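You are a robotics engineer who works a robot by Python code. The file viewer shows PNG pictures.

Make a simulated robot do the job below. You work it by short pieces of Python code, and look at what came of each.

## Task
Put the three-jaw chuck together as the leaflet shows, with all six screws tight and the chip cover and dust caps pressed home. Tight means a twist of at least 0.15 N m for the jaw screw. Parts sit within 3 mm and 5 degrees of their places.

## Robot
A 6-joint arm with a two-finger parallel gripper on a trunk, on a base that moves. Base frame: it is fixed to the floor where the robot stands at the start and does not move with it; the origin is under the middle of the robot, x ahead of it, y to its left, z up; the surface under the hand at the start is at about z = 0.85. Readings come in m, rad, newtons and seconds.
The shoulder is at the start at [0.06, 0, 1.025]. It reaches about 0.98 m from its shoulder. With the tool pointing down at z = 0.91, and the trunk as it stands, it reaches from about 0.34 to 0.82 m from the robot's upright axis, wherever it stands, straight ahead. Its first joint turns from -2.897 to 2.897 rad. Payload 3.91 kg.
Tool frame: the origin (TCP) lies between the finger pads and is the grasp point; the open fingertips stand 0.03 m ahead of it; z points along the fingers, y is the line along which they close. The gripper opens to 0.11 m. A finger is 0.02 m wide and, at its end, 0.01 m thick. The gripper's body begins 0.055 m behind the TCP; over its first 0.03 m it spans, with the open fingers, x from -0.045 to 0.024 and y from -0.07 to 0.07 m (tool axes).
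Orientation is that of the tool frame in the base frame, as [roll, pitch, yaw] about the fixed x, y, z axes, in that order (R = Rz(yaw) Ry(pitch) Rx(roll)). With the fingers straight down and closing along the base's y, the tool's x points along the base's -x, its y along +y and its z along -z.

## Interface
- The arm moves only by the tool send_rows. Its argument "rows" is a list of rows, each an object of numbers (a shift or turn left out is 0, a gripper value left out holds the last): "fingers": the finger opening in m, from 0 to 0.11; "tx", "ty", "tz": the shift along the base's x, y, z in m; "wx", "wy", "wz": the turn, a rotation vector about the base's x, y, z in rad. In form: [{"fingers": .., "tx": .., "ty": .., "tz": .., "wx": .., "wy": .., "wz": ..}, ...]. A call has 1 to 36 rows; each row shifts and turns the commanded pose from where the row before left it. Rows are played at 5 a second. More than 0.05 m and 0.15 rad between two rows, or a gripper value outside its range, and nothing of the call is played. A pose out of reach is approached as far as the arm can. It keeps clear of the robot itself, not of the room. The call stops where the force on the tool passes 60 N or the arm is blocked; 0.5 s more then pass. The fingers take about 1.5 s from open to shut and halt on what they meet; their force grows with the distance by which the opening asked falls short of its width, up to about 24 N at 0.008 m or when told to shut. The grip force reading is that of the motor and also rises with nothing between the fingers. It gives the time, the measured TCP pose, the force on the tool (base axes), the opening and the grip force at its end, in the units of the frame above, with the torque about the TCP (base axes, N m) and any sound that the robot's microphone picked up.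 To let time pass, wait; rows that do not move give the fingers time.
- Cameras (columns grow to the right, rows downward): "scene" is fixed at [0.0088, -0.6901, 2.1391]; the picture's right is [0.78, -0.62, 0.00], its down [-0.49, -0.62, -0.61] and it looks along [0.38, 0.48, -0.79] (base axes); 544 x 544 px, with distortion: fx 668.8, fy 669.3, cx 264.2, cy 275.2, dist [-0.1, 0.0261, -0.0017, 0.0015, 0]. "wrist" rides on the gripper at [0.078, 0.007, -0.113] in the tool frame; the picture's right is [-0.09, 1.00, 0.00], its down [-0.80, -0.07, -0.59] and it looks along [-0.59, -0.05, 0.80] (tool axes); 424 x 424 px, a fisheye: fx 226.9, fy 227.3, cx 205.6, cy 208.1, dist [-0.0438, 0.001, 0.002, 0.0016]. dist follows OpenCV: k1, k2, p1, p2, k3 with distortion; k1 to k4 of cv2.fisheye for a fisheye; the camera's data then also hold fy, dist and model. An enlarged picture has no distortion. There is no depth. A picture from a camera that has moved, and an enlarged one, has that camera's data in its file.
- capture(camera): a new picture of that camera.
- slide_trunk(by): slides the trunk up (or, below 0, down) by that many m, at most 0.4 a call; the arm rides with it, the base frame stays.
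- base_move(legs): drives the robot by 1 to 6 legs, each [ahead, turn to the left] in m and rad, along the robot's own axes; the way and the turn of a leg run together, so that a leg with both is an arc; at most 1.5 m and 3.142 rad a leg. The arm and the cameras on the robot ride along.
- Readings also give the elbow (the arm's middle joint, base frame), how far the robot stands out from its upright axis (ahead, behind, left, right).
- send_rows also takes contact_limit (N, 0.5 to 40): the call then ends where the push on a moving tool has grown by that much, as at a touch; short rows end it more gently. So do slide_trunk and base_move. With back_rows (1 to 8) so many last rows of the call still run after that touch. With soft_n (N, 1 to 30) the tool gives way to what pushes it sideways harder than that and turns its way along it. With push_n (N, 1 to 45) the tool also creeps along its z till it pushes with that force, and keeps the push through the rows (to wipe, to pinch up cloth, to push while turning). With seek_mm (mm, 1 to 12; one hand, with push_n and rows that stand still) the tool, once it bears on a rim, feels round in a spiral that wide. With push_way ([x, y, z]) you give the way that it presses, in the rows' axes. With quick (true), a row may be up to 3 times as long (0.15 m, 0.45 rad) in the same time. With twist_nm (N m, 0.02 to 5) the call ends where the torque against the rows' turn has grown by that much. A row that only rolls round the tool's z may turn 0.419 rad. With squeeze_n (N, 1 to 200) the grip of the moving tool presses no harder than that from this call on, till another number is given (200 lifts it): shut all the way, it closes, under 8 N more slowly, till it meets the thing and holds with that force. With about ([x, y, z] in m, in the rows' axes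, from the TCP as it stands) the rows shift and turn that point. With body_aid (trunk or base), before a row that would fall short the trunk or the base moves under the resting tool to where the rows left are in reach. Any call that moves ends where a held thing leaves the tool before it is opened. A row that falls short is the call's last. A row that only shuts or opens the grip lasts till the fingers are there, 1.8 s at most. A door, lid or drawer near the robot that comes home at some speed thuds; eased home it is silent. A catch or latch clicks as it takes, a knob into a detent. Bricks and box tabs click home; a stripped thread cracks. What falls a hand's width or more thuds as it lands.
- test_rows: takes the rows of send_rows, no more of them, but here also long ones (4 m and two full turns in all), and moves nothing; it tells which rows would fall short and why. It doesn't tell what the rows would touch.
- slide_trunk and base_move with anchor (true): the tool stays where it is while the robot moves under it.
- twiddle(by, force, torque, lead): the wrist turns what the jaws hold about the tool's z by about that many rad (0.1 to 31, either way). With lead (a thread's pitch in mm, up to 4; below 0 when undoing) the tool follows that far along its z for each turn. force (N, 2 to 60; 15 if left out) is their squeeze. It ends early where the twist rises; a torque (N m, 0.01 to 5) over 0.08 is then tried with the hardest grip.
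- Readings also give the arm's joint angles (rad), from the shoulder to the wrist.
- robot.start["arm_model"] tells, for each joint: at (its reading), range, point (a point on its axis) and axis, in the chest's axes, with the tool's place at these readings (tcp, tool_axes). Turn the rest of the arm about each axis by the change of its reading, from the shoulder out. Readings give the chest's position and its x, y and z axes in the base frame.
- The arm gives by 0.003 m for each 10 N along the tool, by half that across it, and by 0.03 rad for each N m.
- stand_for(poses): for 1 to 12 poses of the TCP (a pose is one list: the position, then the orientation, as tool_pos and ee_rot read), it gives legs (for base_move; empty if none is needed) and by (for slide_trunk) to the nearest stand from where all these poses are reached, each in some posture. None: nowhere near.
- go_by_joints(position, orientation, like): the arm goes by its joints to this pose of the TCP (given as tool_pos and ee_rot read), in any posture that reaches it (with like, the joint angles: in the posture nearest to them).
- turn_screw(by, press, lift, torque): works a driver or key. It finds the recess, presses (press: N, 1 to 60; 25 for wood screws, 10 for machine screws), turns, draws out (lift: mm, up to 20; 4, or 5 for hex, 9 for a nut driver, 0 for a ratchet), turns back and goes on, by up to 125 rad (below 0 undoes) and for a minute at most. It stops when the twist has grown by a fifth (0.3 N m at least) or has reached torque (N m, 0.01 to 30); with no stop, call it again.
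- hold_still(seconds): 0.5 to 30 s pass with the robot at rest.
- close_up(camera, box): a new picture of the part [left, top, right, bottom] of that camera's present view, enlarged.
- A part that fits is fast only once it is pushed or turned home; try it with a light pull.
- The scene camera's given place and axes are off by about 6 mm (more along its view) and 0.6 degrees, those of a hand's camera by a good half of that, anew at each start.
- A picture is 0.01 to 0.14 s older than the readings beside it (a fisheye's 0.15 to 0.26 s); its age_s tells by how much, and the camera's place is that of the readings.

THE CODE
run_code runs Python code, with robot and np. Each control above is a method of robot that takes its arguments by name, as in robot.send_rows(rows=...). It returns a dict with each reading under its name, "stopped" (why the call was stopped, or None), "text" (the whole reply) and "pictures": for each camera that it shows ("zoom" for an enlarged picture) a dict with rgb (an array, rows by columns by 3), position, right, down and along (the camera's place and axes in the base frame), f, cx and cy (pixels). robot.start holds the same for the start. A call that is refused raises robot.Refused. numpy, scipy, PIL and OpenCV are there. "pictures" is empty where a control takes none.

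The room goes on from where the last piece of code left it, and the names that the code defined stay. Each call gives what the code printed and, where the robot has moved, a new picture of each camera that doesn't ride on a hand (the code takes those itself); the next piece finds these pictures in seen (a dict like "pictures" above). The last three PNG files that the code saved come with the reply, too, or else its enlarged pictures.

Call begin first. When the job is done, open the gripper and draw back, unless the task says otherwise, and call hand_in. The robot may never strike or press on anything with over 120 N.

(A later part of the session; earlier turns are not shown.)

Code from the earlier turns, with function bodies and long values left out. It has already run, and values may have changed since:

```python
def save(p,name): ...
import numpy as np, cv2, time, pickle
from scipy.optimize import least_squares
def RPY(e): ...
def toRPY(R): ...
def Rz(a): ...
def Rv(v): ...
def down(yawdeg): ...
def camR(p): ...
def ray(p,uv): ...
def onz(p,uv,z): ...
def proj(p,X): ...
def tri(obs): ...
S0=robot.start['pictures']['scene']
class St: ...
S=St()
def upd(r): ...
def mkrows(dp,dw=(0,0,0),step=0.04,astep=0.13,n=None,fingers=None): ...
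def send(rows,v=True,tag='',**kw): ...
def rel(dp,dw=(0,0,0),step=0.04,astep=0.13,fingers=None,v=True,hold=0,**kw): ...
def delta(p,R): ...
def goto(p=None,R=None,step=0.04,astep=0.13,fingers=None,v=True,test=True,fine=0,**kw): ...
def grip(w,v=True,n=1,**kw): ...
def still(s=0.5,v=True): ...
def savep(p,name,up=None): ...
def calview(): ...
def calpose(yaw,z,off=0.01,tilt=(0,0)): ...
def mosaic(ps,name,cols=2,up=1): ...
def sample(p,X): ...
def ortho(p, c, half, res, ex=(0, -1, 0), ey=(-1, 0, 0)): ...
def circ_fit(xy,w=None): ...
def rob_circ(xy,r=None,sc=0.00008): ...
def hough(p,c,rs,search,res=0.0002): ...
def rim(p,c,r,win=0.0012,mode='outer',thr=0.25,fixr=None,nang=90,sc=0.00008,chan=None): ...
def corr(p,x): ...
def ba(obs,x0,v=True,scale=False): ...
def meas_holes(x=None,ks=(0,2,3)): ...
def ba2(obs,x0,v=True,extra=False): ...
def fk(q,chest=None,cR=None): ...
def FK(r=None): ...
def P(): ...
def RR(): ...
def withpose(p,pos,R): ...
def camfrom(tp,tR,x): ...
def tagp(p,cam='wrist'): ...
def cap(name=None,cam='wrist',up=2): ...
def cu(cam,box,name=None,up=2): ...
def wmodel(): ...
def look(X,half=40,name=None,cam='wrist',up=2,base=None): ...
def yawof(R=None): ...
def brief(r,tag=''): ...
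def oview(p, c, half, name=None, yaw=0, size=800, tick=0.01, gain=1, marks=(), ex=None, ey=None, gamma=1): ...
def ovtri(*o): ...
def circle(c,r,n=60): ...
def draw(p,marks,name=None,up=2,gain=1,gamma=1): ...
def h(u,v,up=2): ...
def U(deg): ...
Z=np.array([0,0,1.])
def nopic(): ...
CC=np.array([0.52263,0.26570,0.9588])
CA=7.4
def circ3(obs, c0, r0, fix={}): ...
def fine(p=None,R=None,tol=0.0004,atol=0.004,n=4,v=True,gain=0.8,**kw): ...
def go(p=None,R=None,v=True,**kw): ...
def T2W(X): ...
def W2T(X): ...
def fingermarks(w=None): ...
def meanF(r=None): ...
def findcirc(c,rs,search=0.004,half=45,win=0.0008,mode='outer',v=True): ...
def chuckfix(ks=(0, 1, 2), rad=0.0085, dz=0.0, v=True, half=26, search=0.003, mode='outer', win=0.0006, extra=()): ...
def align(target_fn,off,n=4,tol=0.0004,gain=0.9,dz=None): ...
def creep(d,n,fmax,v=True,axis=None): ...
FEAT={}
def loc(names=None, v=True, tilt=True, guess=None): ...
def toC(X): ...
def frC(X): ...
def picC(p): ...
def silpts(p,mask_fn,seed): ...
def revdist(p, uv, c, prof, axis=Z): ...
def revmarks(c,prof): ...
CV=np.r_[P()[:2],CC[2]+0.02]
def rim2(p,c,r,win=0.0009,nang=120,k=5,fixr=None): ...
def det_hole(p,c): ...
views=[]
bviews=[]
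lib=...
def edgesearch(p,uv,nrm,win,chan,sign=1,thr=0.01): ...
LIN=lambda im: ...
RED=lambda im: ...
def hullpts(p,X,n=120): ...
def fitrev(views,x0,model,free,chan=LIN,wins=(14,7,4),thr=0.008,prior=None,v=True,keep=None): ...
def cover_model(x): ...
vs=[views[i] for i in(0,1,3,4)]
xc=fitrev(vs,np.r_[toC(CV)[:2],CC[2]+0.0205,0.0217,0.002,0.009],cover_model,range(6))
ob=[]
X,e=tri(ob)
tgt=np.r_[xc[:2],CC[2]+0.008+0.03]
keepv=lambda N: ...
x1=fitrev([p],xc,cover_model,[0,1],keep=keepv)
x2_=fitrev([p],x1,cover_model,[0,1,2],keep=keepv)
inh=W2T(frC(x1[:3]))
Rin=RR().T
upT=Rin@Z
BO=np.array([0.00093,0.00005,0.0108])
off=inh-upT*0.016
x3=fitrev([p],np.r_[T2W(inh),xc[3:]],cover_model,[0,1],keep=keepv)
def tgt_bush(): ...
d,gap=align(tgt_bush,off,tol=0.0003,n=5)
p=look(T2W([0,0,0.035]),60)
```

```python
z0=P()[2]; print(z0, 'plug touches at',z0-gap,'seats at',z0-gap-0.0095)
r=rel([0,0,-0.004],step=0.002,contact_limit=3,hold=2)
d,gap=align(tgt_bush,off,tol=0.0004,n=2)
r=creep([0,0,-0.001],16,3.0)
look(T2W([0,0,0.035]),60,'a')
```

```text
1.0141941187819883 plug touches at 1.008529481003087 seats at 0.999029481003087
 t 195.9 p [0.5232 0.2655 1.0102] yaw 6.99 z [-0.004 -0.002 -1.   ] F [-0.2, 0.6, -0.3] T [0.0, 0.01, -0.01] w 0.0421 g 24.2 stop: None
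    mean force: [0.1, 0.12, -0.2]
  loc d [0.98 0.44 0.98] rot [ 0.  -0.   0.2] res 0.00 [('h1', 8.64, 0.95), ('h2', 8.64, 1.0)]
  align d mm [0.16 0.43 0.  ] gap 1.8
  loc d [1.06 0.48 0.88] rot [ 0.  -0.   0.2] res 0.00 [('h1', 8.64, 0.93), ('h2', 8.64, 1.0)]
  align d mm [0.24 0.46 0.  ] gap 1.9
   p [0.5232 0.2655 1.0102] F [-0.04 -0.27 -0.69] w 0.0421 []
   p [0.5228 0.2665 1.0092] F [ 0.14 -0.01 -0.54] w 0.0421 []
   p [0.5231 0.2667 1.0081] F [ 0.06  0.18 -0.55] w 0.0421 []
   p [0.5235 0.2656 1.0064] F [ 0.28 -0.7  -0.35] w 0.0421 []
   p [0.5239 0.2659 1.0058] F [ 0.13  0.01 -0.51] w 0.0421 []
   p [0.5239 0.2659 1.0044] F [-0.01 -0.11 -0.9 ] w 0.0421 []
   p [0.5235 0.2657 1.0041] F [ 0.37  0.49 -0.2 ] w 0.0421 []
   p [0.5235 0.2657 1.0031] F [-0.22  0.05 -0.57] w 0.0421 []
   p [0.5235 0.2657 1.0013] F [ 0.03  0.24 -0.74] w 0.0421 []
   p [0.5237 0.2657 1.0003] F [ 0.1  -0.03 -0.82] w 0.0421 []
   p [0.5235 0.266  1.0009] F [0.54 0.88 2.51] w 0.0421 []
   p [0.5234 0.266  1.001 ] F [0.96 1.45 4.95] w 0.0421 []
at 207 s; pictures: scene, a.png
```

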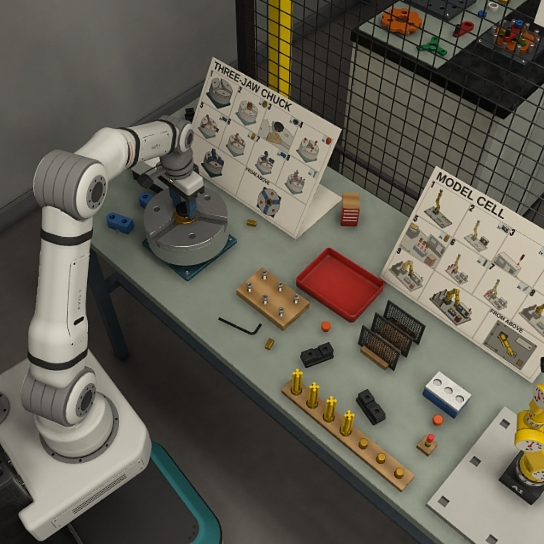

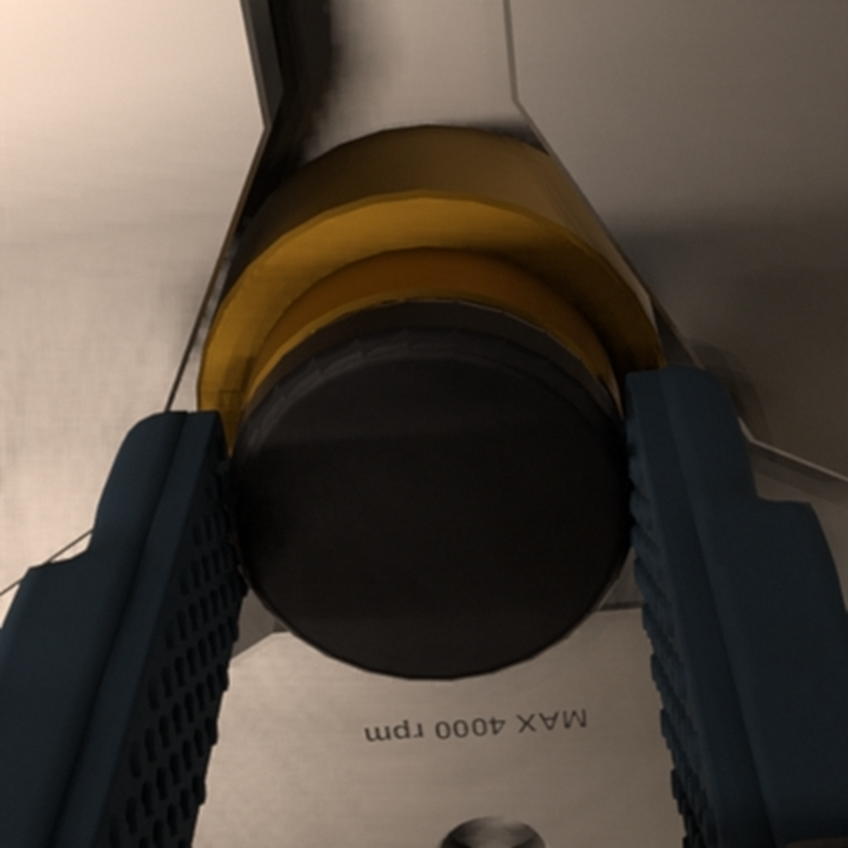

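```python
rel([0,0,0.001],v=False,hold=1)
grip(0.056)
rel([0,0,0.02],step=0.01,v=False); still(v=False)
loc(); p=picC(look(frC(CC+Z*0.017),55))
xs=fitrev([p],np.r_[CC+BO+Z*0.0075,xc[3:]],cover_model,[1,2]); print('rim above chuck face (x fixed)',(xs[:3]-CC)*1000)
grip(0.0,v=False)
fine(np.r_[frC(CC+BO)[:2],P()[2]],down(7),n=2)
r=rel([0,0,-0.02],step=0.002,contact_limit=3)
r=creep([0,0,-0.002],20,30)
print(r['text'])
```

```text
t 208.8 p [0.5241 0.2663 0.9993] yaw 6.97 z [ 0.002 -0.004 -1.   ] F [0.5, 0.7, -0.3] T [0.01, 0.01, 0.04] w 0.0564 g 0.0 stop: None
    mean force: [-0.44, -0.02, 1.05] | heard: snap
  loc d [0.97 0.55 1.65] rot [ 0.1 -0.8  0.1] res 0.06 [('h0', 8.64, 0.72), ('h1', 8.64, 0.93), ('h2', 8.64, 1.0)]
fit [ 0.5236  0.2657  0.9782  0.0219 -0.0001  0.0064] med res mm 0.085 n 118
rim above chuck face (x fixed) [ 0.93    0.0435 19.3557]
fine 1 p [0.5244 0.2661 1.0198] err mm [-0.14 -0.23  0.15] mrad [ 2.   5.2 -0.6]
 t 214.3 p [0.5254 0.2648 1.0116] yaw 6.90 z [-0.004  0.001 -1.   ] F [0.4, 0.1, 1.0] T [-0.01, 0.0, -0.02] w 0.0002 g 18.1 stop: stopped in row 7: the force on the tool changed by as much as was asked; the commanded pose now lies on the row's line, as far along as the tool got
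    stopped in row 7: the force on the tool changed by as much as was asked; the commanded pose now lies on the row's line, as far along as the tool got
   p [0.5253 0.2653 1.0111] F [ 1.76 -1.68  4.72] w 0.0002 []
   p [0.5254 0.2654 1.0113] F [ 1.61 -1.39  9.  ] w 0.0002 []
   p [0.526  0.2658 1.0119] F [ 1.41 -1.44 12.81] w 0.0002 []
   p [0.5255 0.2661 1.011 ] F [-0.19 -0.47 15.51] w 0.0002 []
   p [0.523  0.2671 1.0105] F [ 0.   -3.82 21.87] w 0.0002 []
   p [0.5232 0.2662 1.0108] F [ 1.65 -1.85 25.74] w 0.0002 []
   p [0.5232 0.2662 1.011 ] F [ 2.01 -1.86 29.7 ] w 0.0002 []
   p [0.5241 0.2651 1.0116] F [ 1.78 -1.35 33.63] w 0.0002 []
t: 221.5
tool_pos: [0.5251, 0.2657, 1.0099]
ee_rot: [3.139, 0.006, -3.021]
contact_force: [1.7, -2.1, 33.7]
mean force: [1.78, -1.35, 33.63]
wrist_torque: [-0.14, 0.14, 0.03]
gripper_width: 0.0002
grasp_force: 18.1
joint angles: [-0.52, 0.428, 0.0, 1.686, 0.0, 1.025, 0.4]
elbow: [0.2354, 0.0967, 1.3716]
joints allow a turn about the tool's z of: [2.618, -3.316]
trunk travel left (down, up): [-0.45, 0.16]
robot x, y, heading: [0.001, 0.0042, 0.002]
stands out: [0.58, 0.26, 0.325, 0.263]
chest position: [-0.0021, -0.0018, 1.0259]
chest axes: [[1.0, 0.0, 0.0018], [0.0, 1.0, 0.0011], [-0.0018, -0.0011, 1.0]]
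at 222 s; pictures: scene, 617_zoom.png, 618_zoom.png, 619_zoom.png
```

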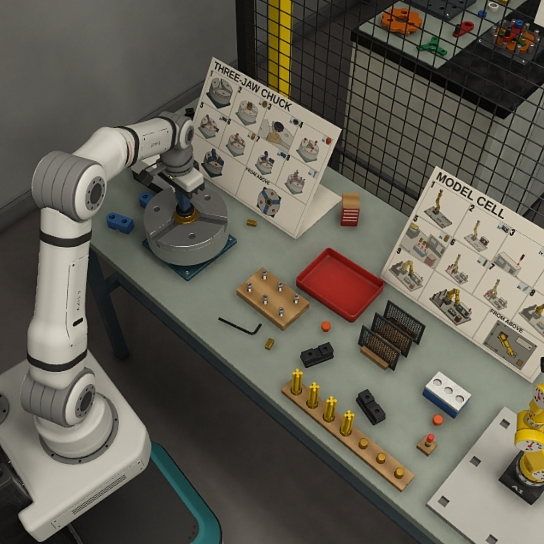

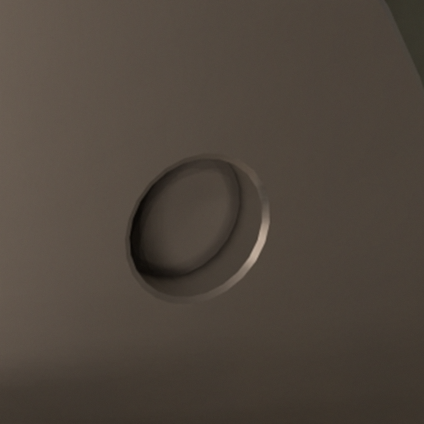

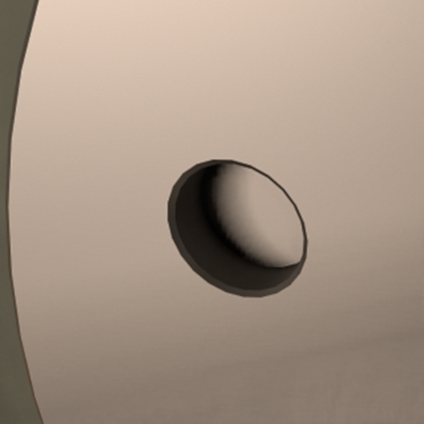

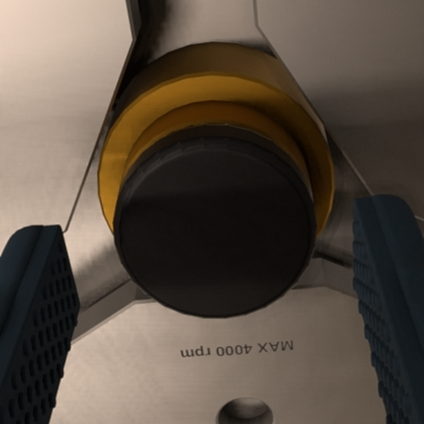

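```python
rel([0,0,0.02],step=0.004,v=False)
rel([0,0,0.03],step=0.02,v=False); grip(0.09,v=False)
views=[]
for pos,yaw in [(CC+[0.07,0.0,0.08],7),(CC+[0.0,0.0,0.065],7),(CC+[0.0,0.0,0.065],97)]:
    goto(pos,down(yaw),v=False); still(v=False); loc(); views.append(picC(look(CC+Z*0.018,45)))
xs=fitrev(views,np.r_[CC+BO+Z*0.0085,xc[3:]],cover_model,[0,1,2]); print((xs[:3]-CC)*1000)
# low side view
goto(CC+[0.0,0.0,0.09],down(7),v=False)
Rt=down(7)@Rv([0,np.radians(-30),0])
print(Rt[:,2])
goto(CC+[-0.10,-0.012,0.075],Rt,v=False); still(v=False)
p=look(CC+Z*0.012,36); draw(p,[],'a',gain=1.5,gamma=0.7)
cu('scene',[165,190,211,236],'b')
```

```text
loc d [0.3  1.5  0.62] rot [-0.  -0.3 -0.6] res 0.06 [('h0', 8.64, 0.94), ('h1', 8.64, 0.9), ('h2', 8.64, 0.64)]
  loc d [0.34 0.47 0.54] rot [ 0.  -0.1 -0.2] res 0.02 [('h0', 8.64, 0.83), ('h1', 8.64, 0.93), ('h2', 8.64, 1.0)]
  loc d [0.62 0.68 1.24] rot [-0. -0. -2.] res 0.00 [('h0', 8.64, 0.68), ('h1', 8.64, 0.66), ('h2', 8.64, 0.95)]
fit [ 0.5237  0.2658  0.9776  0.0219 -0.0001  0.0064] med res mm 0.074 n 330
[ 1.1192  0.0657 18.797 ]
[ 0.4963  0.0609 -0.866 ]
at 236 s; pictures: scene, a.png, b.png
```

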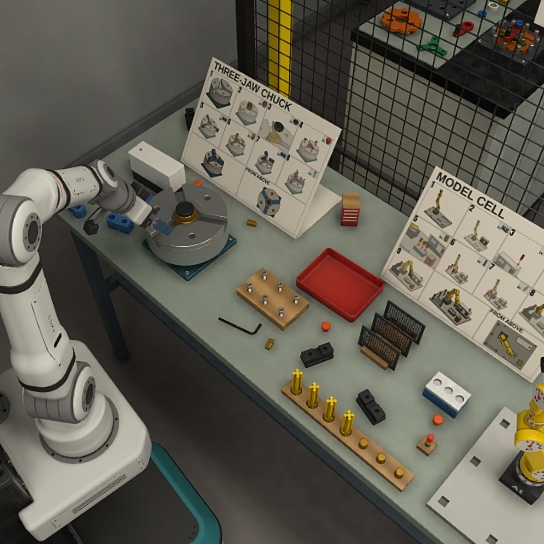

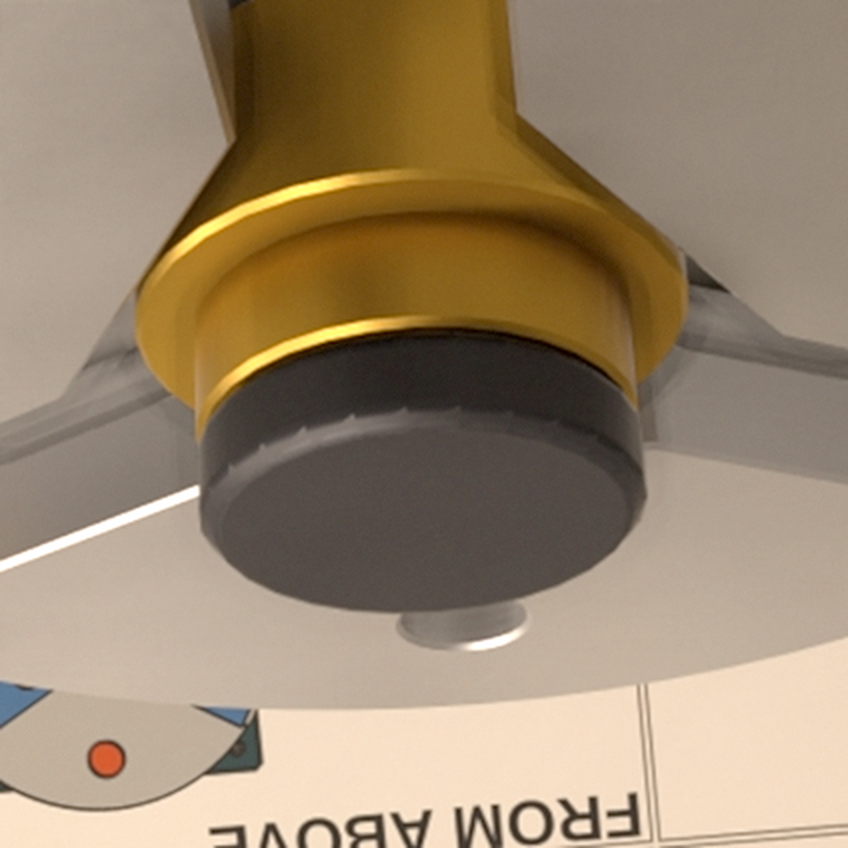

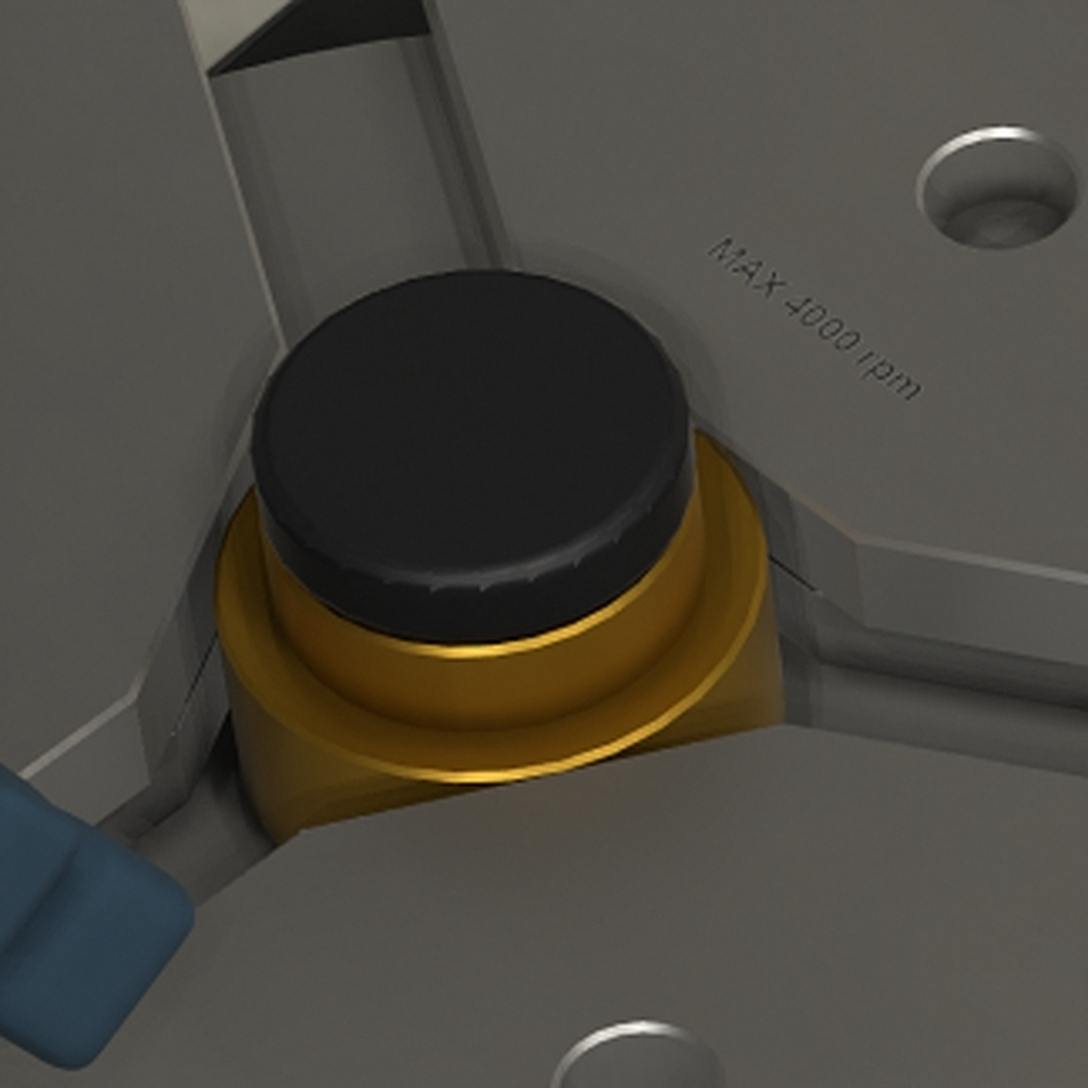

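```python
goto(CC+[0.0,0.0,0.09],down(7),v=False); grip(0.056,v=False)
COV=xs[:3].copy()
go(COV+S.dch*0.6+Z*0.035,down(7))
goto(np.r_[P()[:2],CC[2]+0.001+0.0128+0.03],down(7),step=0.004,contact_limit=4,v=False)
grip(0.0,n=2); still()
r=creep([0,0,0.001],6,2.8,axis=-Z)
rel([0,0,-0.002],v=False,hold=1)
grip(0.056)
rel([0,0,0.05],step=0.02,v=False); still(v=False); loc(); p=picC(look(CC+Z*0.018,45))
print((fitrev([p],xs,cover_model,[1,2])[:3]-CC)*1000)
K2=np.array([0.620,-0.142,0.868])
goto([0.6,0.1,1.06],down(0),v=False)
goto([K2[0]+0.07,K2[1],1.02],down(0),v=False); still(v=False)
pa=look(K2,35,'a'); cap('c')
```

```text
fine 3 p [0.5243 0.2666 1.0129] err mm [-0.24  0.76 -0.37] mrad [ 4.3 -3.8  2.8]
 t 245.5 p [0.525  0.2662 1.0026] yaw 6.88 z [-0.002 -0.003 -1.   ] F [-0.9, -1.0, 0.6] T [0.0, 0.0, -0.03] w 0.0426 g 23.6 stop: None
    mean force: [-0.82, 0.01, 0.02]
 t 246.0 p [0.525  0.2662 1.0026] yaw 6.88 z [-0.002 -0.003 -1.   ] F [0.2, 0.1, 0.1] T [-0.03, -0.03, -0.02] w 0.0426 g 24.0 stop: None
    mean force: [-1.28, -0.56, 0.1]
   p [0.5247 0.2661 1.0022] F [-0.91 -0.18 -2.53] w 0.0426 []
   p [0.5248 0.2662 1.0034] F [-1.07  0.04 -3.02] w 0.0426 []
 t 249.7 p [0.5249 0.2661 1.0021] yaw 6.88 z [-0.003 -0.004 -1.   ] F [0.2, 0.5, 1.2] T [0.0, 0.02, 0.02] w 0.0565 g 0.1 stop: None
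    mean force: [-0.29, -0.15, -0.56]
  loc d [ 1.09 -0.09  1.67] rot [ 0.1 -0.3 -0.2] res 0.03 [('h0', 8.64, 0.84), ('h1', 8.64, 0.92), ('h2', 8.64, 1.0)]
fit [ 0.5237  0.266   0.9776  0.0219 -0.0001  0.0064] med res mm 0.063 n 117
[ 1.1192  0.325  18.7669]
at 255 s; pictures: scene, a.png, c.png
```

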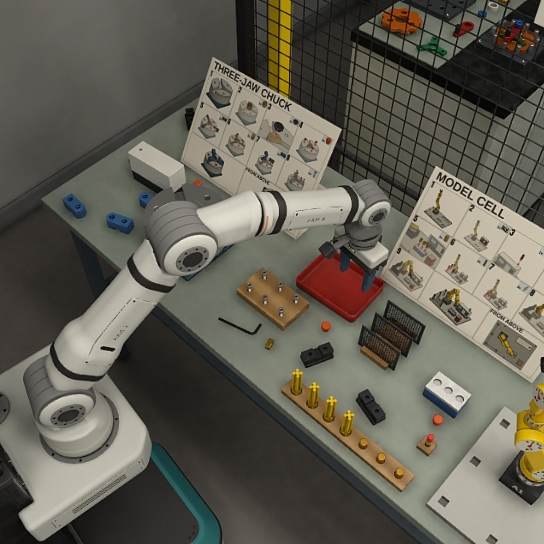

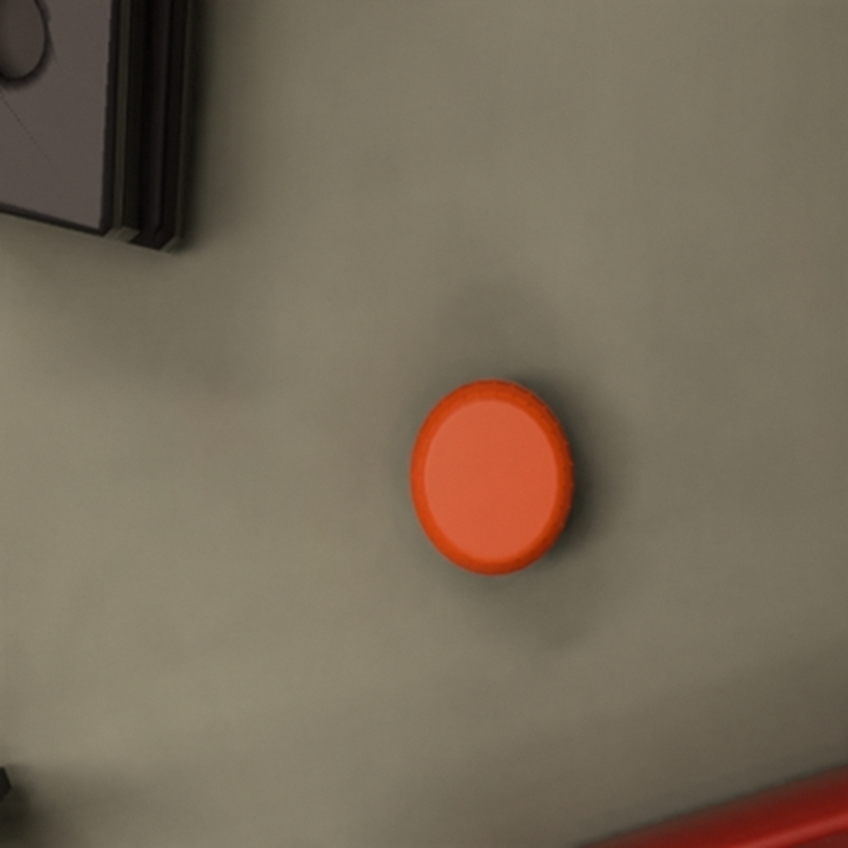

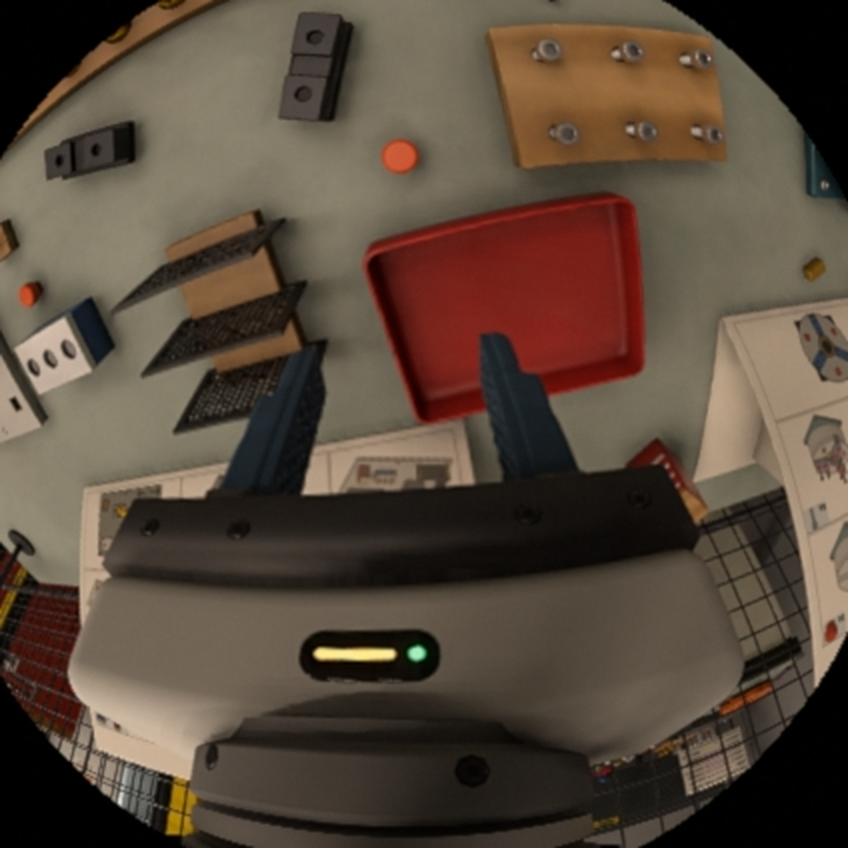

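```python
def vert_height(p,uvb,uvt,z0=0.852):
    B=onz(p,uvb,z0); d=ray(p,uvt); o=p['position']
    t=((B-o)[:2]@d[:2])/(d[:2]@d[:2]); return B,(o+d*t)[2]
sc=lambda u,v:(290+u*0.12,310+v*0.12)
print('panel',vert_height(S0,sc(560,280),sc(603,124)),vert_height(S0,sc(864,504),sc(917,352)))
print('post',vert_height(S0,sc(55,690),sc(62,520)))
K2=onz(pa,h(492,478),0.87); print(K2)
goto([K2[0]-0.06,K2[1]+0.02,1.0],down(0),v=False); still(v=False)
pb=look(K2,30)
goto([K2[0],K2[1],0.96],down(0),v=False); still(v=False)
pc=look(K2,30)
goto([K2[0]+0.02,K2[1]+0.02,0.99],down(0),v=False)
goto([K2[0]-0.01,K2[1]+0.2,0.99],down(0),v=False); still(v=False)
pd=look(K2,20)
mosaic([pa,pb,pc,pd],'m')
```

```text
panel (array([ 0.6668, -0.2012,  0.852 ]), np.float64(0.9298589043697729)) (array([ 0.6819, -0.3022,  0.852 ]), np.float64(0.9304265519381407))
post (array([ 0.4802, -0.2102,  0.852 ]), np.float64(0.9408748543954306))
[ 0.619  -0.1355  0.87  ]
at 261 s; pictures: scene, m.png
```

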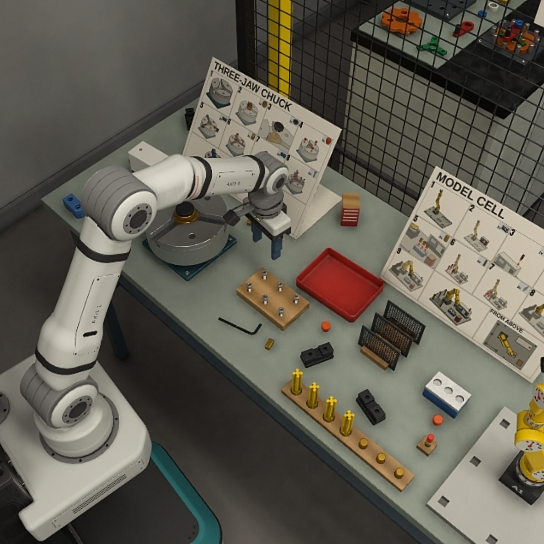

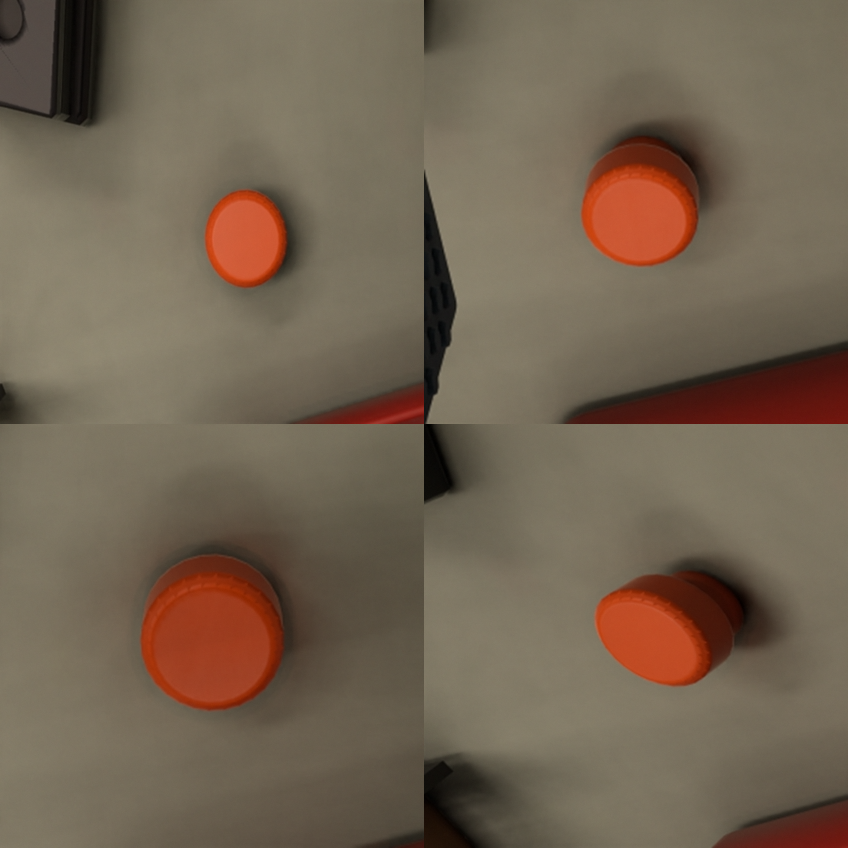

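```python
lib=r'''
RED=lambda im: -(im[...,0]-1.25*im[...,1])/100
def cap_model(x): return x[:3],[(x[3]-0.0018,0.0018),(x[3]-0.0005,0.0012),(x[3],0),(x[3],-x[4])]
'''
open('lib6.py','a').write(lib); exec(lib)
xk=fitrev([pa,pb,pc],np.r_[K2[:2],0.869,0.0105,0.008],cap_model,range(5),chan=RED)
for p in(pa,pb,pc,pd):
    xx=fitrev([p],xk,cap_model,[0,1,3,4],chan=RED)
xd=fitrev([pd],xk,cap_model,[0,1,4],chan=RED)
print('plug',circ3([(pd,[(2*(682-424),2*(572-424)),(2*(708-424),2*(576-424)),(2*(733-424),2*(594-424)),(2*(745-424),2*(615-424))])],[0.619,-0.135,0.852],0.0075,fix={0:xd[0],1:xd[1]}))
mosaic([draw(p,revmarks(*cap_model(x_))+[circle(np.r_[x_[:2],0.852],0.0072)],up=1) for p,x_ in((pa,xk),(pb,xk),(pc,xk),(pd,xd))],'m')
```

```text
fit [ 0.6193 -0.1361  0.8676  0.0105  0.0071] med res mm 0.160 n 360
fit [ 0.6194 -0.1356  0.8676  0.0105  0.001 ] med res mm 0.014 n 120
fit [ 0.6192 -0.1363  0.8676  0.0105  0.0069] med res mm 0.052 n 120
fit [ 0.6194 -0.1361  0.8676  0.0105  0.0076] med res mm 0.021 n 120
fit [ 0.6176 -0.137   0.8676  0.0104  0.0069] med res mm 0.040 n 105
fit [ 0.6176 -0.1369  0.8676  0.0105  0.0067] med res mm 0.058 n 104
plug (array([ 0.6176, -0.1369,  0.8515,  0.0074]), np.float64(0.28))
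at 261 s; pictures: m.png
```

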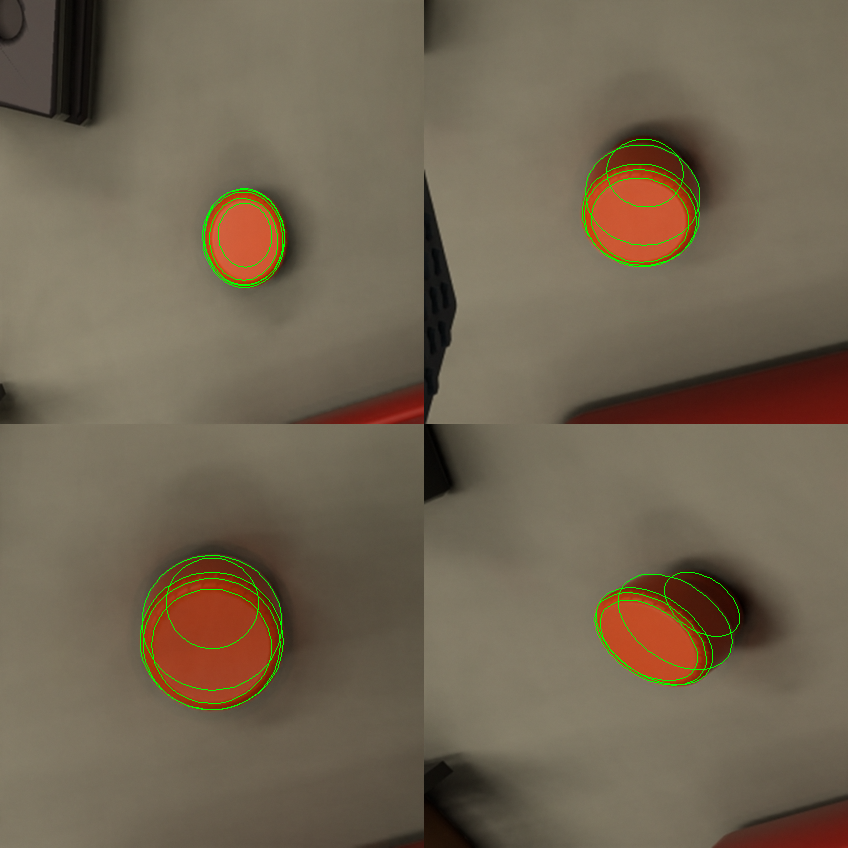

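```python
lib=r'''
CAPX=np.array([0.0105,0.0074])
def see_cap(K,free=(0,1),half=32,wins=(40,14,5),v=True,keep=None):
    p=look(K,half)
    im=p['rgb'].astype(float); m=(im[...,0]>1.8*im[...,1])&(im[...,1]>0.18*im[...,0])&(im[...,0]>50)
    n,lab,st,ce=cv2.connectedComponentsWithStats(m.astype(np.uint8))
    uv=proj(p,K); cand=[i for i in range(1,n) if st[i,4]>1500]
    if not cand: savep(p,'a.png',2); raise RuntimeError('no cap seen')
    i=min(cand,key=lambda i:np.linalg.norm(ce[i]-uv))
    K=onz(p,ce[i],K[2]-0.002)+Z*0.002
    x=fitrev([p],np.r_[K,CAPX],cap_model,list(free),chan=RED,wins=(14,7,4),v=v,keep=keep)
    return x[:3],p
def pick_cap(K,yaw,zrim=0.8676,op=0.04,zup=1.03):
    R=down(yaw); K=np.r_[K[:2],zrim]
    grip(op,v=False)
    go(K+Z*0.045,R)
    K1,p=see_cap(K); print('cap',K1,'moved',((K1-K)*1000).round(1))
    if np.linalg.norm(K1-K)>0.004: savep(p,'a.png',2); raise RuntimeError('cap not where expected')
    tgt=K1+Z*(0.03-0.0066)
    r=goto(tgt,R,step=0.004,contact_limit=4,v=False); still(v=False)
    if r['stopped']: raise RuntimeError('touch')
    K2,p=see_cap(K1); print('in tool',W2T(K2)*1000)
    if np.linalg.norm(K2-K1)>0.004: savep(p,'a.png',2); raise RuntimeError('cap not where expected')
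    d=K2-T2W([0,0,0.0234]); d[2]=0
    if np.linalg.norm(d)>0.001: rel(d*0.8,v=False,hold=2)
    grip(0.0,n=2)
    zin=W2T(K2)[2]
    rel([0,0,0.015],step=0.005,v=False)
    goto(np.r_[P()[:2],zup],R,v=False); still(v=False)
    keepv=lambda N: np.abs(N[:,0])<0.92
    K3,p=see_cap(T2W([0,0,zin]),keep=keepv); K4,p=see_cap(K3,free=(0,1,2),keep=keepv)
    print('in hand',W2T(K3)*1000,'free',W2T(K4)*1000)
    draw(p,revmarks(*cap_model(np.r_[K3,CAPX])),'a')
    return W2T(K3)
'''
open('lib7.py','w').write(lib); exec(lib)
goto([0.6194,-0.1361,0.99],down(0),v=False)
inh=pick_cap(np.array([0.6194,-0.1361]),0)
```

```text
fine 3 p [ 0.6195 -0.1365  0.9119] err mm [ 0.06 -0.35 -0.74] mrad [ 0.7 -3.6  0.7]
fit [ 0.6179 -0.1367  0.8676  0.0105  0.0074] med res mm 0.111 n 120
cap [ 0.6179 -0.1367  0.8676] moved [-1.5 -0.6  0. ]
fit [ 0.6199 -0.1362  0.8676  0.0105  0.0074] med res mm 0.046 n 117
in tool [-0.8556  0.3079 23.9702]
 t 270.0 p [ 0.6188 -0.1362  0.8904] yaw -0.45 z [-0.001 -0.007 -1.   ] F [-0.1, 0.2, -1.2] T [-0.01, 0.02, -0.01] w 0.0198 g 24.2 stop: None
    mean force: [-0.05, -0.14, -0.13]
fit [ 0.6174 -0.1327  1.009   0.0105  0.0074] med res mm 0.169 n 34
fit [ 0.6167 -0.1332  1.0107  0.0105  0.0074] med res mm 0.157 n 44
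in hand [ 1.0025  1.5449 22.8275] free [ 1.7119  1.079  21.1336]
at 273 s; pictures: scene, a.png
```

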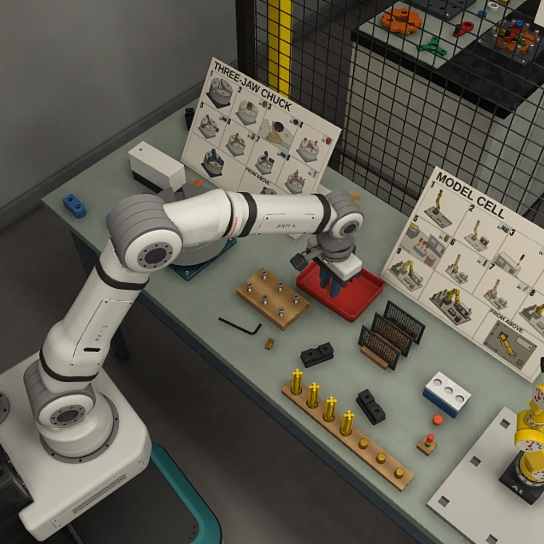

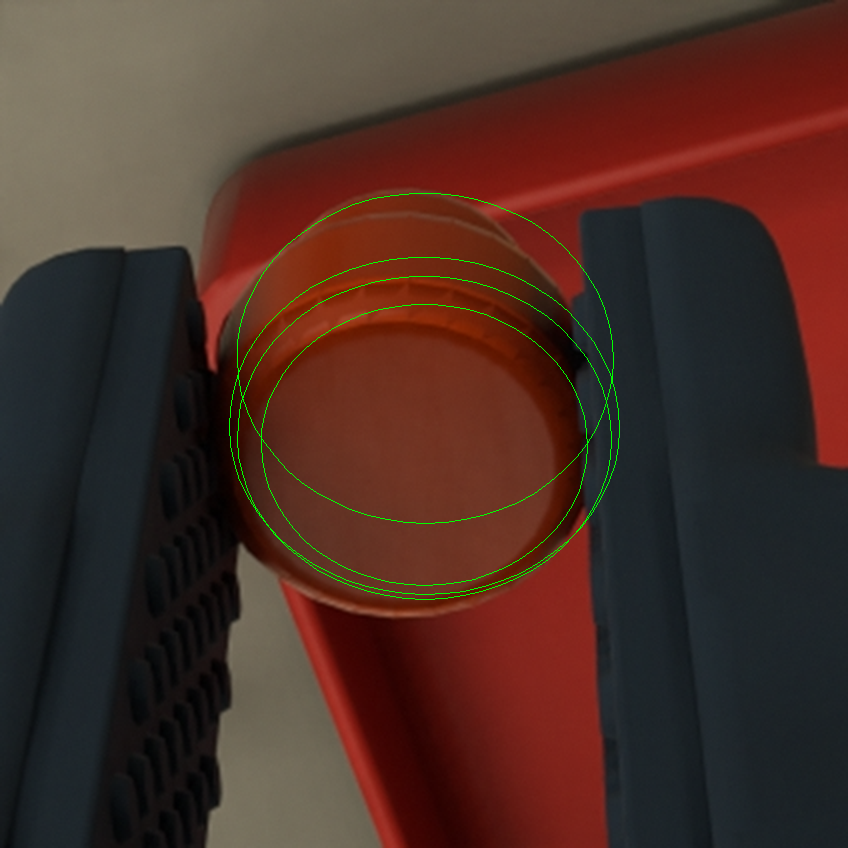

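```python
lib=r'''
keepv=lambda N: np.abs(N[:,0])<0.92
def det_cover(p,c):
    x=fitrev([p],np.r_[c,xc[3:]],cover_model,[0,1],wins=(20,7,4),v=False); return x[:3],0.0219,1.0
def det_cap(p,c):
    x=fitrev([p],np.r_[c,CAPX],cap_model,[0,1],chan=RED,wins=(25,7,4),v=False); return x[:3],0.0105,1.0
def hole(k): return CC+U(CA+120*k)*0.0722
'''
open('lib7.py','a').write(lib); exec(lib)
FEAT['cover']=dict(c=np.r_[COV[0],CC[1]+0.0003,COV[2]],r=0.0219,det=det_cover,sd=0.0002)
goto([0.6,0.05,1.06],down(7),v=False)
goto(hole(0)+Z*0.09,down(7),v=False)
go(hole(0)+S.dch+Z*(0.0388+0.022),down(7))
K3,p=see_cap(T2W([0,0,0.0228]),keep=keepv); K4,p=see_cap(K3,free=(0,1,2),keep=keepv)
print('in hand',W2T(K3)*1000,'free',W2T(K4)*1000)
loc()
p=look(T2W([0,0,0.035]),36)
draw(p,revmarks(*cap_model(np.r_[K3,CAPX]))+[circle(K3-Z*0.016,0.007),circle(frC(hole(0)),0.0086)],'a');
```

```text
fine 3 p [0.5948 0.2752 1.0204] err mm [-0.71  0.12 -0.33] mrad [-4.3 -1.5  1.9]
fit [0.5949 0.2752 0.9976 0.0105 0.0074] med res mm 0.088 n 80
fit [0.5957 0.2752 0.9963 0.0105 0.0074] med res mm 0.069 n 80
in hand [-0.0727  0.0649 22.7998] free [-0.8494 -0.06   24.041 ]
  loc d [1.11 0.68 1.25] rot [-0.1 -0.2 -1.2] res 0.03 [('h0', 8.64, 0.62), ('h1', 8.64, 0.92), ('h2', 8.64, 1.0), ('cover', 21.9, 1.0)]
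at 280 s; pictures: scene, a.png
```

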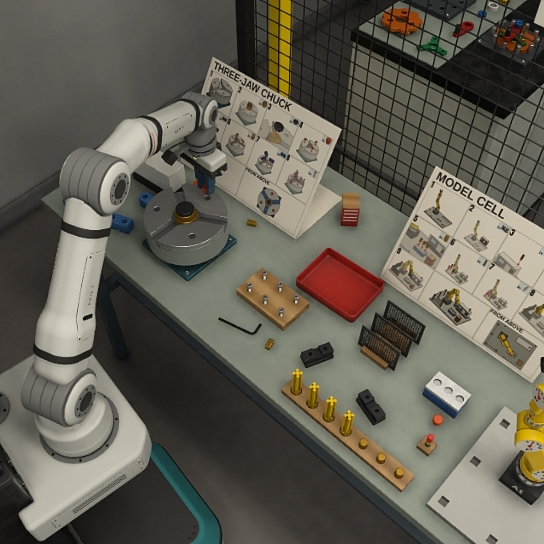

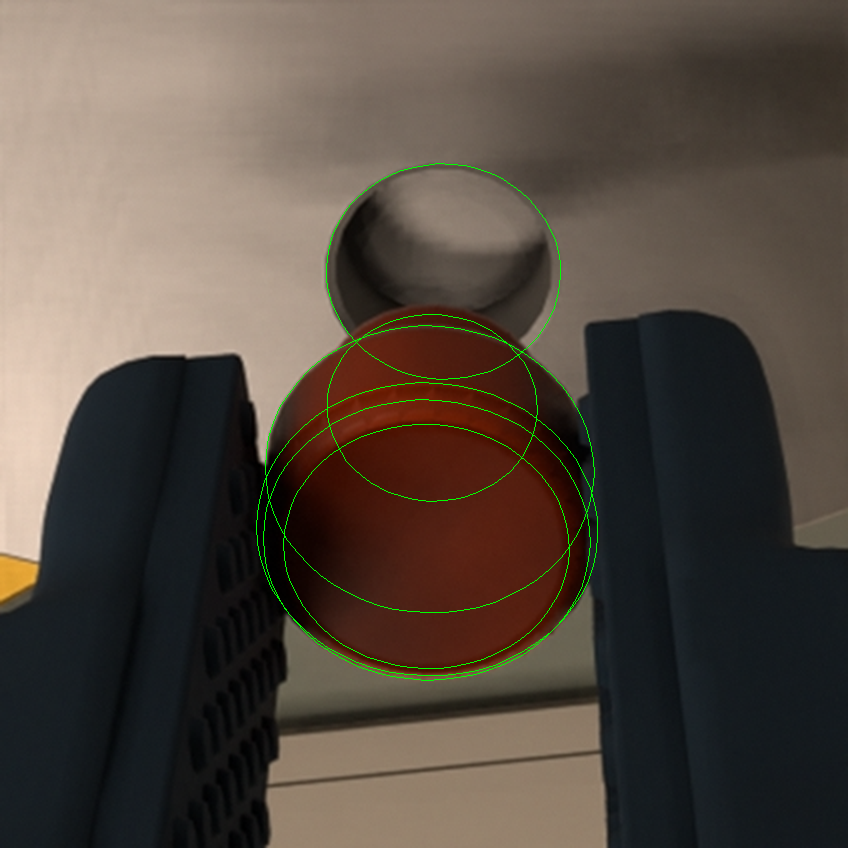

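```python
lib=r'''
def place_cap(k,inh,names=None):
    off=inh+[0,0,0.016]
    def tg():
        loc(names); return frC(hole(k))
    t=tg(); d=t-T2W(off); d[2]+=0.003
    rel(d,step=0.005,contact_limit=3,hold=2,v=False)
    d,gap=align(tg,off,tol=0.0004,n=4)
    z0=P()[2]; print('touch at %.4f seat at %.4f'%(z0-gap,z0-gap-0.008))
    r=creep([0,0,-0.001],16,2.5)
    loc(names); K,p=see_cap(T2W(inh),keep=keepv); print('cap rel hole',(toC(K)-hole(k))*1000)
    savep(p,'a.png',2)
'''
open('lib7.py','a').write(lib); exec(lib)
inh=np.array([-0.0005,0,0.0235])
place_cap(0,inh,['h1','h2','cover'])
```

```text
loc d [1.08 0.63 1.15] rot [-0.  -0.  -1.8] res 0.01 [('h1', 8.64, 0.91), ('h2', 8.64, 1.0), ('cover', 21.9, 1.0)]
  loc d [0.88 0.07 1.79] rot [ 0.  -0.  -1.5] res 0.02 [('h1', 8.64, 0.8), ('h2', 8.64, 1.0), ('cover', 21.9, 1.0)]
  align d mm [-0.6  -0.35  0.  ] gap 2.0
  loc d [0.89 0.02 1.54] rot [ 0.   0.  -1.5] res 0.01 [('h1', 8.64, 0.93), ('h2', 8.64, 1.0), ('cover', 21.9, 1.0)]
  align d mm [-0.59 -0.4   0.  ] gap 2.2
  loc d [0.9  0.82 1.11] rot [-0.  -0.  -1.5] res 0.01 [('h1', 8.64, 0.89), ('h2', 8.64, 1.0), ('cover', 21.9, 1.0)]
  align d mm [ 0.65 -0.31  0.  ] gap 2.1
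  loc d [0.48 0.15 1.92] rot [ 0.1 -0.   0.8] res 0.02 [('h1', 8.64, 0.93), ('h2', 8.64, 1.0), ('cover', 21.9, 1.0)]
  align d mm [-0.3  0.3  0. ] gap 2.0
touch at 1.0002 seat at 0.9922
   p [0.5946 0.2738 1.0008] F [-0.09  0.11  0.08] w 0.0198 []
   p [0.5949 0.2739 0.9996] F [-0.14 -0.17 -0.26] w 0.0198 []
   p [0.5946 0.2742 0.9986] F [ 0.41 -0.04  0.09] w 0.0198 []
   p [0.5954 0.2747 0.9972] F [-0.59  0.69  1.48] w 0.0198 []
   p [0.5947 0.2757 0.9973] F [-0.49  0.48  0.01] w 0.0198 []
   p [0.595  0.2758 0.9963] F [-0.28  0.12  0.15] w 0.0198 []
   p [0.5946 0.2756 0.9944] F [-0.47  0.23  0.2 ] w 0.0198 []
   p [0.5947 0.2756 0.9937] F [-0.22  0.83  0.28] w 0.0198 []
   p [0.5949 0.2747 0.9926] F [-0.88  2.04 -0.12] w 0.0198 []
   p [0.5953 0.2747 0.9928] F [0.23 2.54 2.17] w 0.0198 []
   p [0.5945 0.2755 0.9921] F [-0.03  0.72  3.35] w 0.0198 []
  loc d [0.41 1.04 1.01] rot [ 0.  -0.  -0.2] res 0.01 [('h1', 8.64, 0.93), ('h2', 8.64, 1.0), ('cover', 21.9, 1.0)]
fit [0.595  0.2756 0.9686 0.0105 0.0074] med res mm 0.065 n 84
cap rel hole [ 0.3688 -0.4727  8.7938]
at 293 s; pictures: scene, a.png
```

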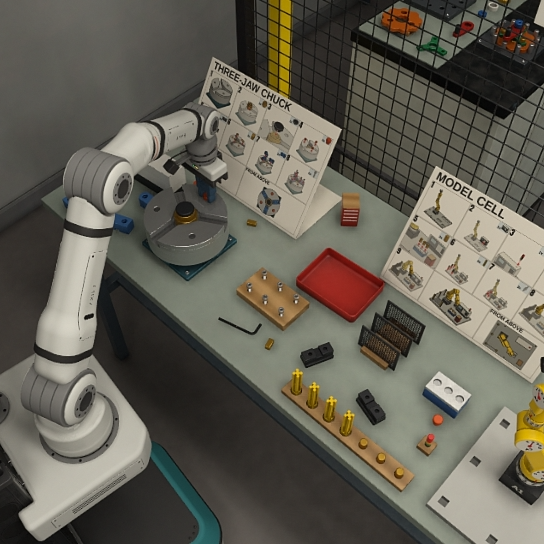

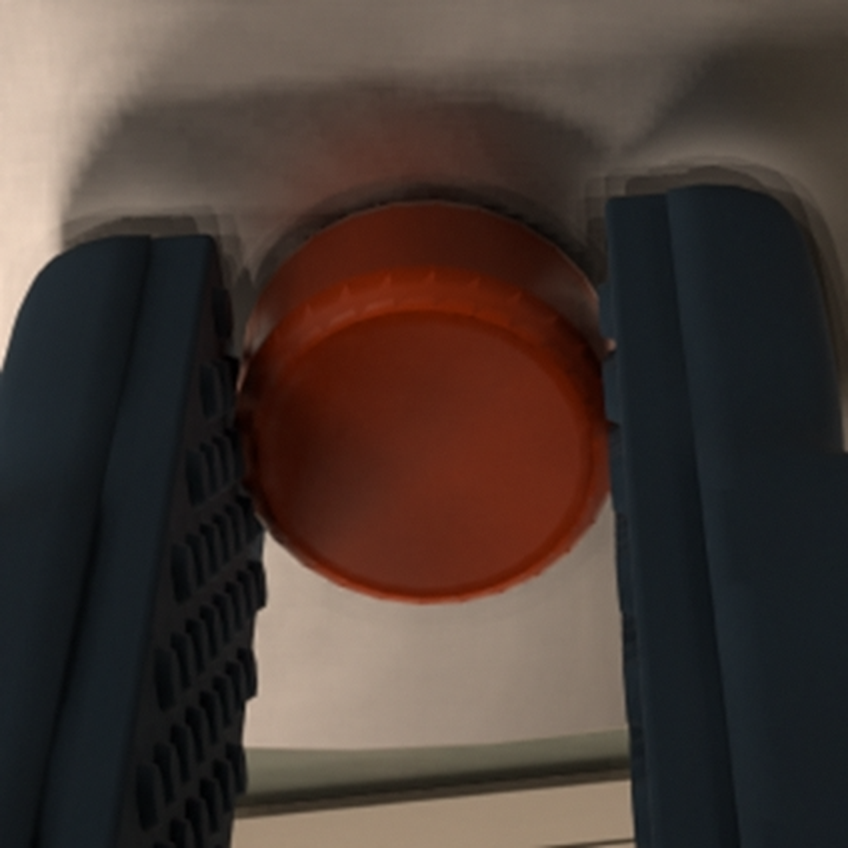

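```python
lib=r'''
def press_cap(k,names):
    r=creep([0,0,-0.0012],8,9)
    rel([0,0,0.004],step=0.002,hold=1)
    grip(0.034)
    rel([0,0,0.018],step=0.01,v=False)
    grip(0.0,v=False); loc(names)
    d=frC(hole(k))-T2W([0,0,0.03]); d[2]=0; rel(d,v=False,hold=1)
    r=rel([0,0,-0.02],step=0.002,contact_limit=3)
    r=creep([0,0,-0.0025],12,25)
    rel([0,0,0.02],step=0.004,v=False); rel([0,0,0.015],step=0.015,v=False); grip(0.05,v=False)
def meas_cap(k,names,yaw):
    views=[]
    for o,zz in [(0.07,0.08),(-0.01,0.055)]:
        goto(hole(k)+U(yaw)*o+Z*zz,down(yaw),v=False); still(v=False); loc(names); views.append(picC(look(hole(k)+Z*0.008,30)))
    x=fitrev(views,np.r_[hole(k)+Z*0.008,CAPX],cap_model,[0,1,2],chan=RED,wins=(25,7,4)); print('cap',k,'rel hole',(x[:3]-hole(k))*1000)
    mosaic([draw(p,revmarks(*cap_model(x))[2:],up=1) for p in views],'m')
    return x[:3]
'''
open('lib7.py','a').write(lib); exec(lib)
press_cap(0,['h1','h2','cover'])
del FEAT['h0']
Kc=meas_cap(0,['h1','h2','cover'],7)
```

```text
p [0.5945 0.2752 0.9922] F [-0.06  0.82  5.08] w 0.0198 []
   p [0.595  0.2746 0.9923] F [1.42 2.42 7.28] w 0.0198 []
   p [0.5942 0.2755 0.9924] F [ 1.71  2.64 10.23] w 0.0198 ['heard: snap']
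 t 296.7 p [0.5944 0.2756 0.9931] yaw 7.19 z [ 0.004 -0.001 -1.   ] F [2.9, 2.8, 2.5] T [0.06, -0.02, -0.01] w 0.0198 g 24.0 stop: None
 t 297.7 p [0.5948 0.2743 0.992 ] yaw 7.07 z [ 0.001 -0.002 -1.   ] F [0.3, -0.7, -0.3] T [0.03, 0.0, 0.0] w 0.0337 g 0.1 stop: None
    mean force: [0.41, 0.52, 0.69]
  loc d [1.4  0.57 1.62] rot [ 0.  -0.  -1.8] res 0.02 [('h1', 8.64, 0.83), ('h2', 8.64, 1.0), ('cover', 21.9, 1.0)]
 t 301.7 p [0.5943 0.2767 1.001 ] yaw 7.18 z [-0.001 -0.003 -1.   ] F [-0.2, 0.4, 0.2] T [-0.01, 0.0, 0.0] w 0.0 g 18.8 stop: stopped in row 6: the force on the tool changed by as much as was asked; the commanded pose now lies on the row's line, as far along as the tool got
    stopped in row 6: the force on the tool changed by as much as was asked; the commanded pose now lies on the row's line, as far along as the tool got
   p [0.5949 0.2761 1.002 ] F [-2.25  0.99  4.96] w 0.0 []
   p [0.5955 0.2762 1.0023] F [-2.09  0.7   8.76] w 0.0 []
   p [0.595  0.2756 1.0014] F [-0.31  0.07 14.45] w 0.0 []
   p [0.5946 0.277  1.0012] F [-3.49 -0.59 19.77] w 0.0 []
   p [0.5942 0.2768 1.0004] F [-1.89  0.95 23.91] w 0.0 []
   p [0.5943 0.2765 1.0015] F [-0.68 -0.41 27.55] w 0.0 []
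  loc d [1.3 0.1 1.1] rot [0. 0. 0.] res -1.00 []
  loc d [0.32 2.11 0.05] rot [-0.1 -0.  -2.2] res 0.03 [('h1', 8.64, 0.88), ('h2', 8.64, 0.57), ('cover', 21.9, 1.0)]
fit [0.5946 0.275  0.9673 0.0105 0.0074] med res mm 0.059 n 141
cap 0 rel hole [ 0.4194 -0.0175  8.4977]
at 313 s; pictures: scene, m.png
```

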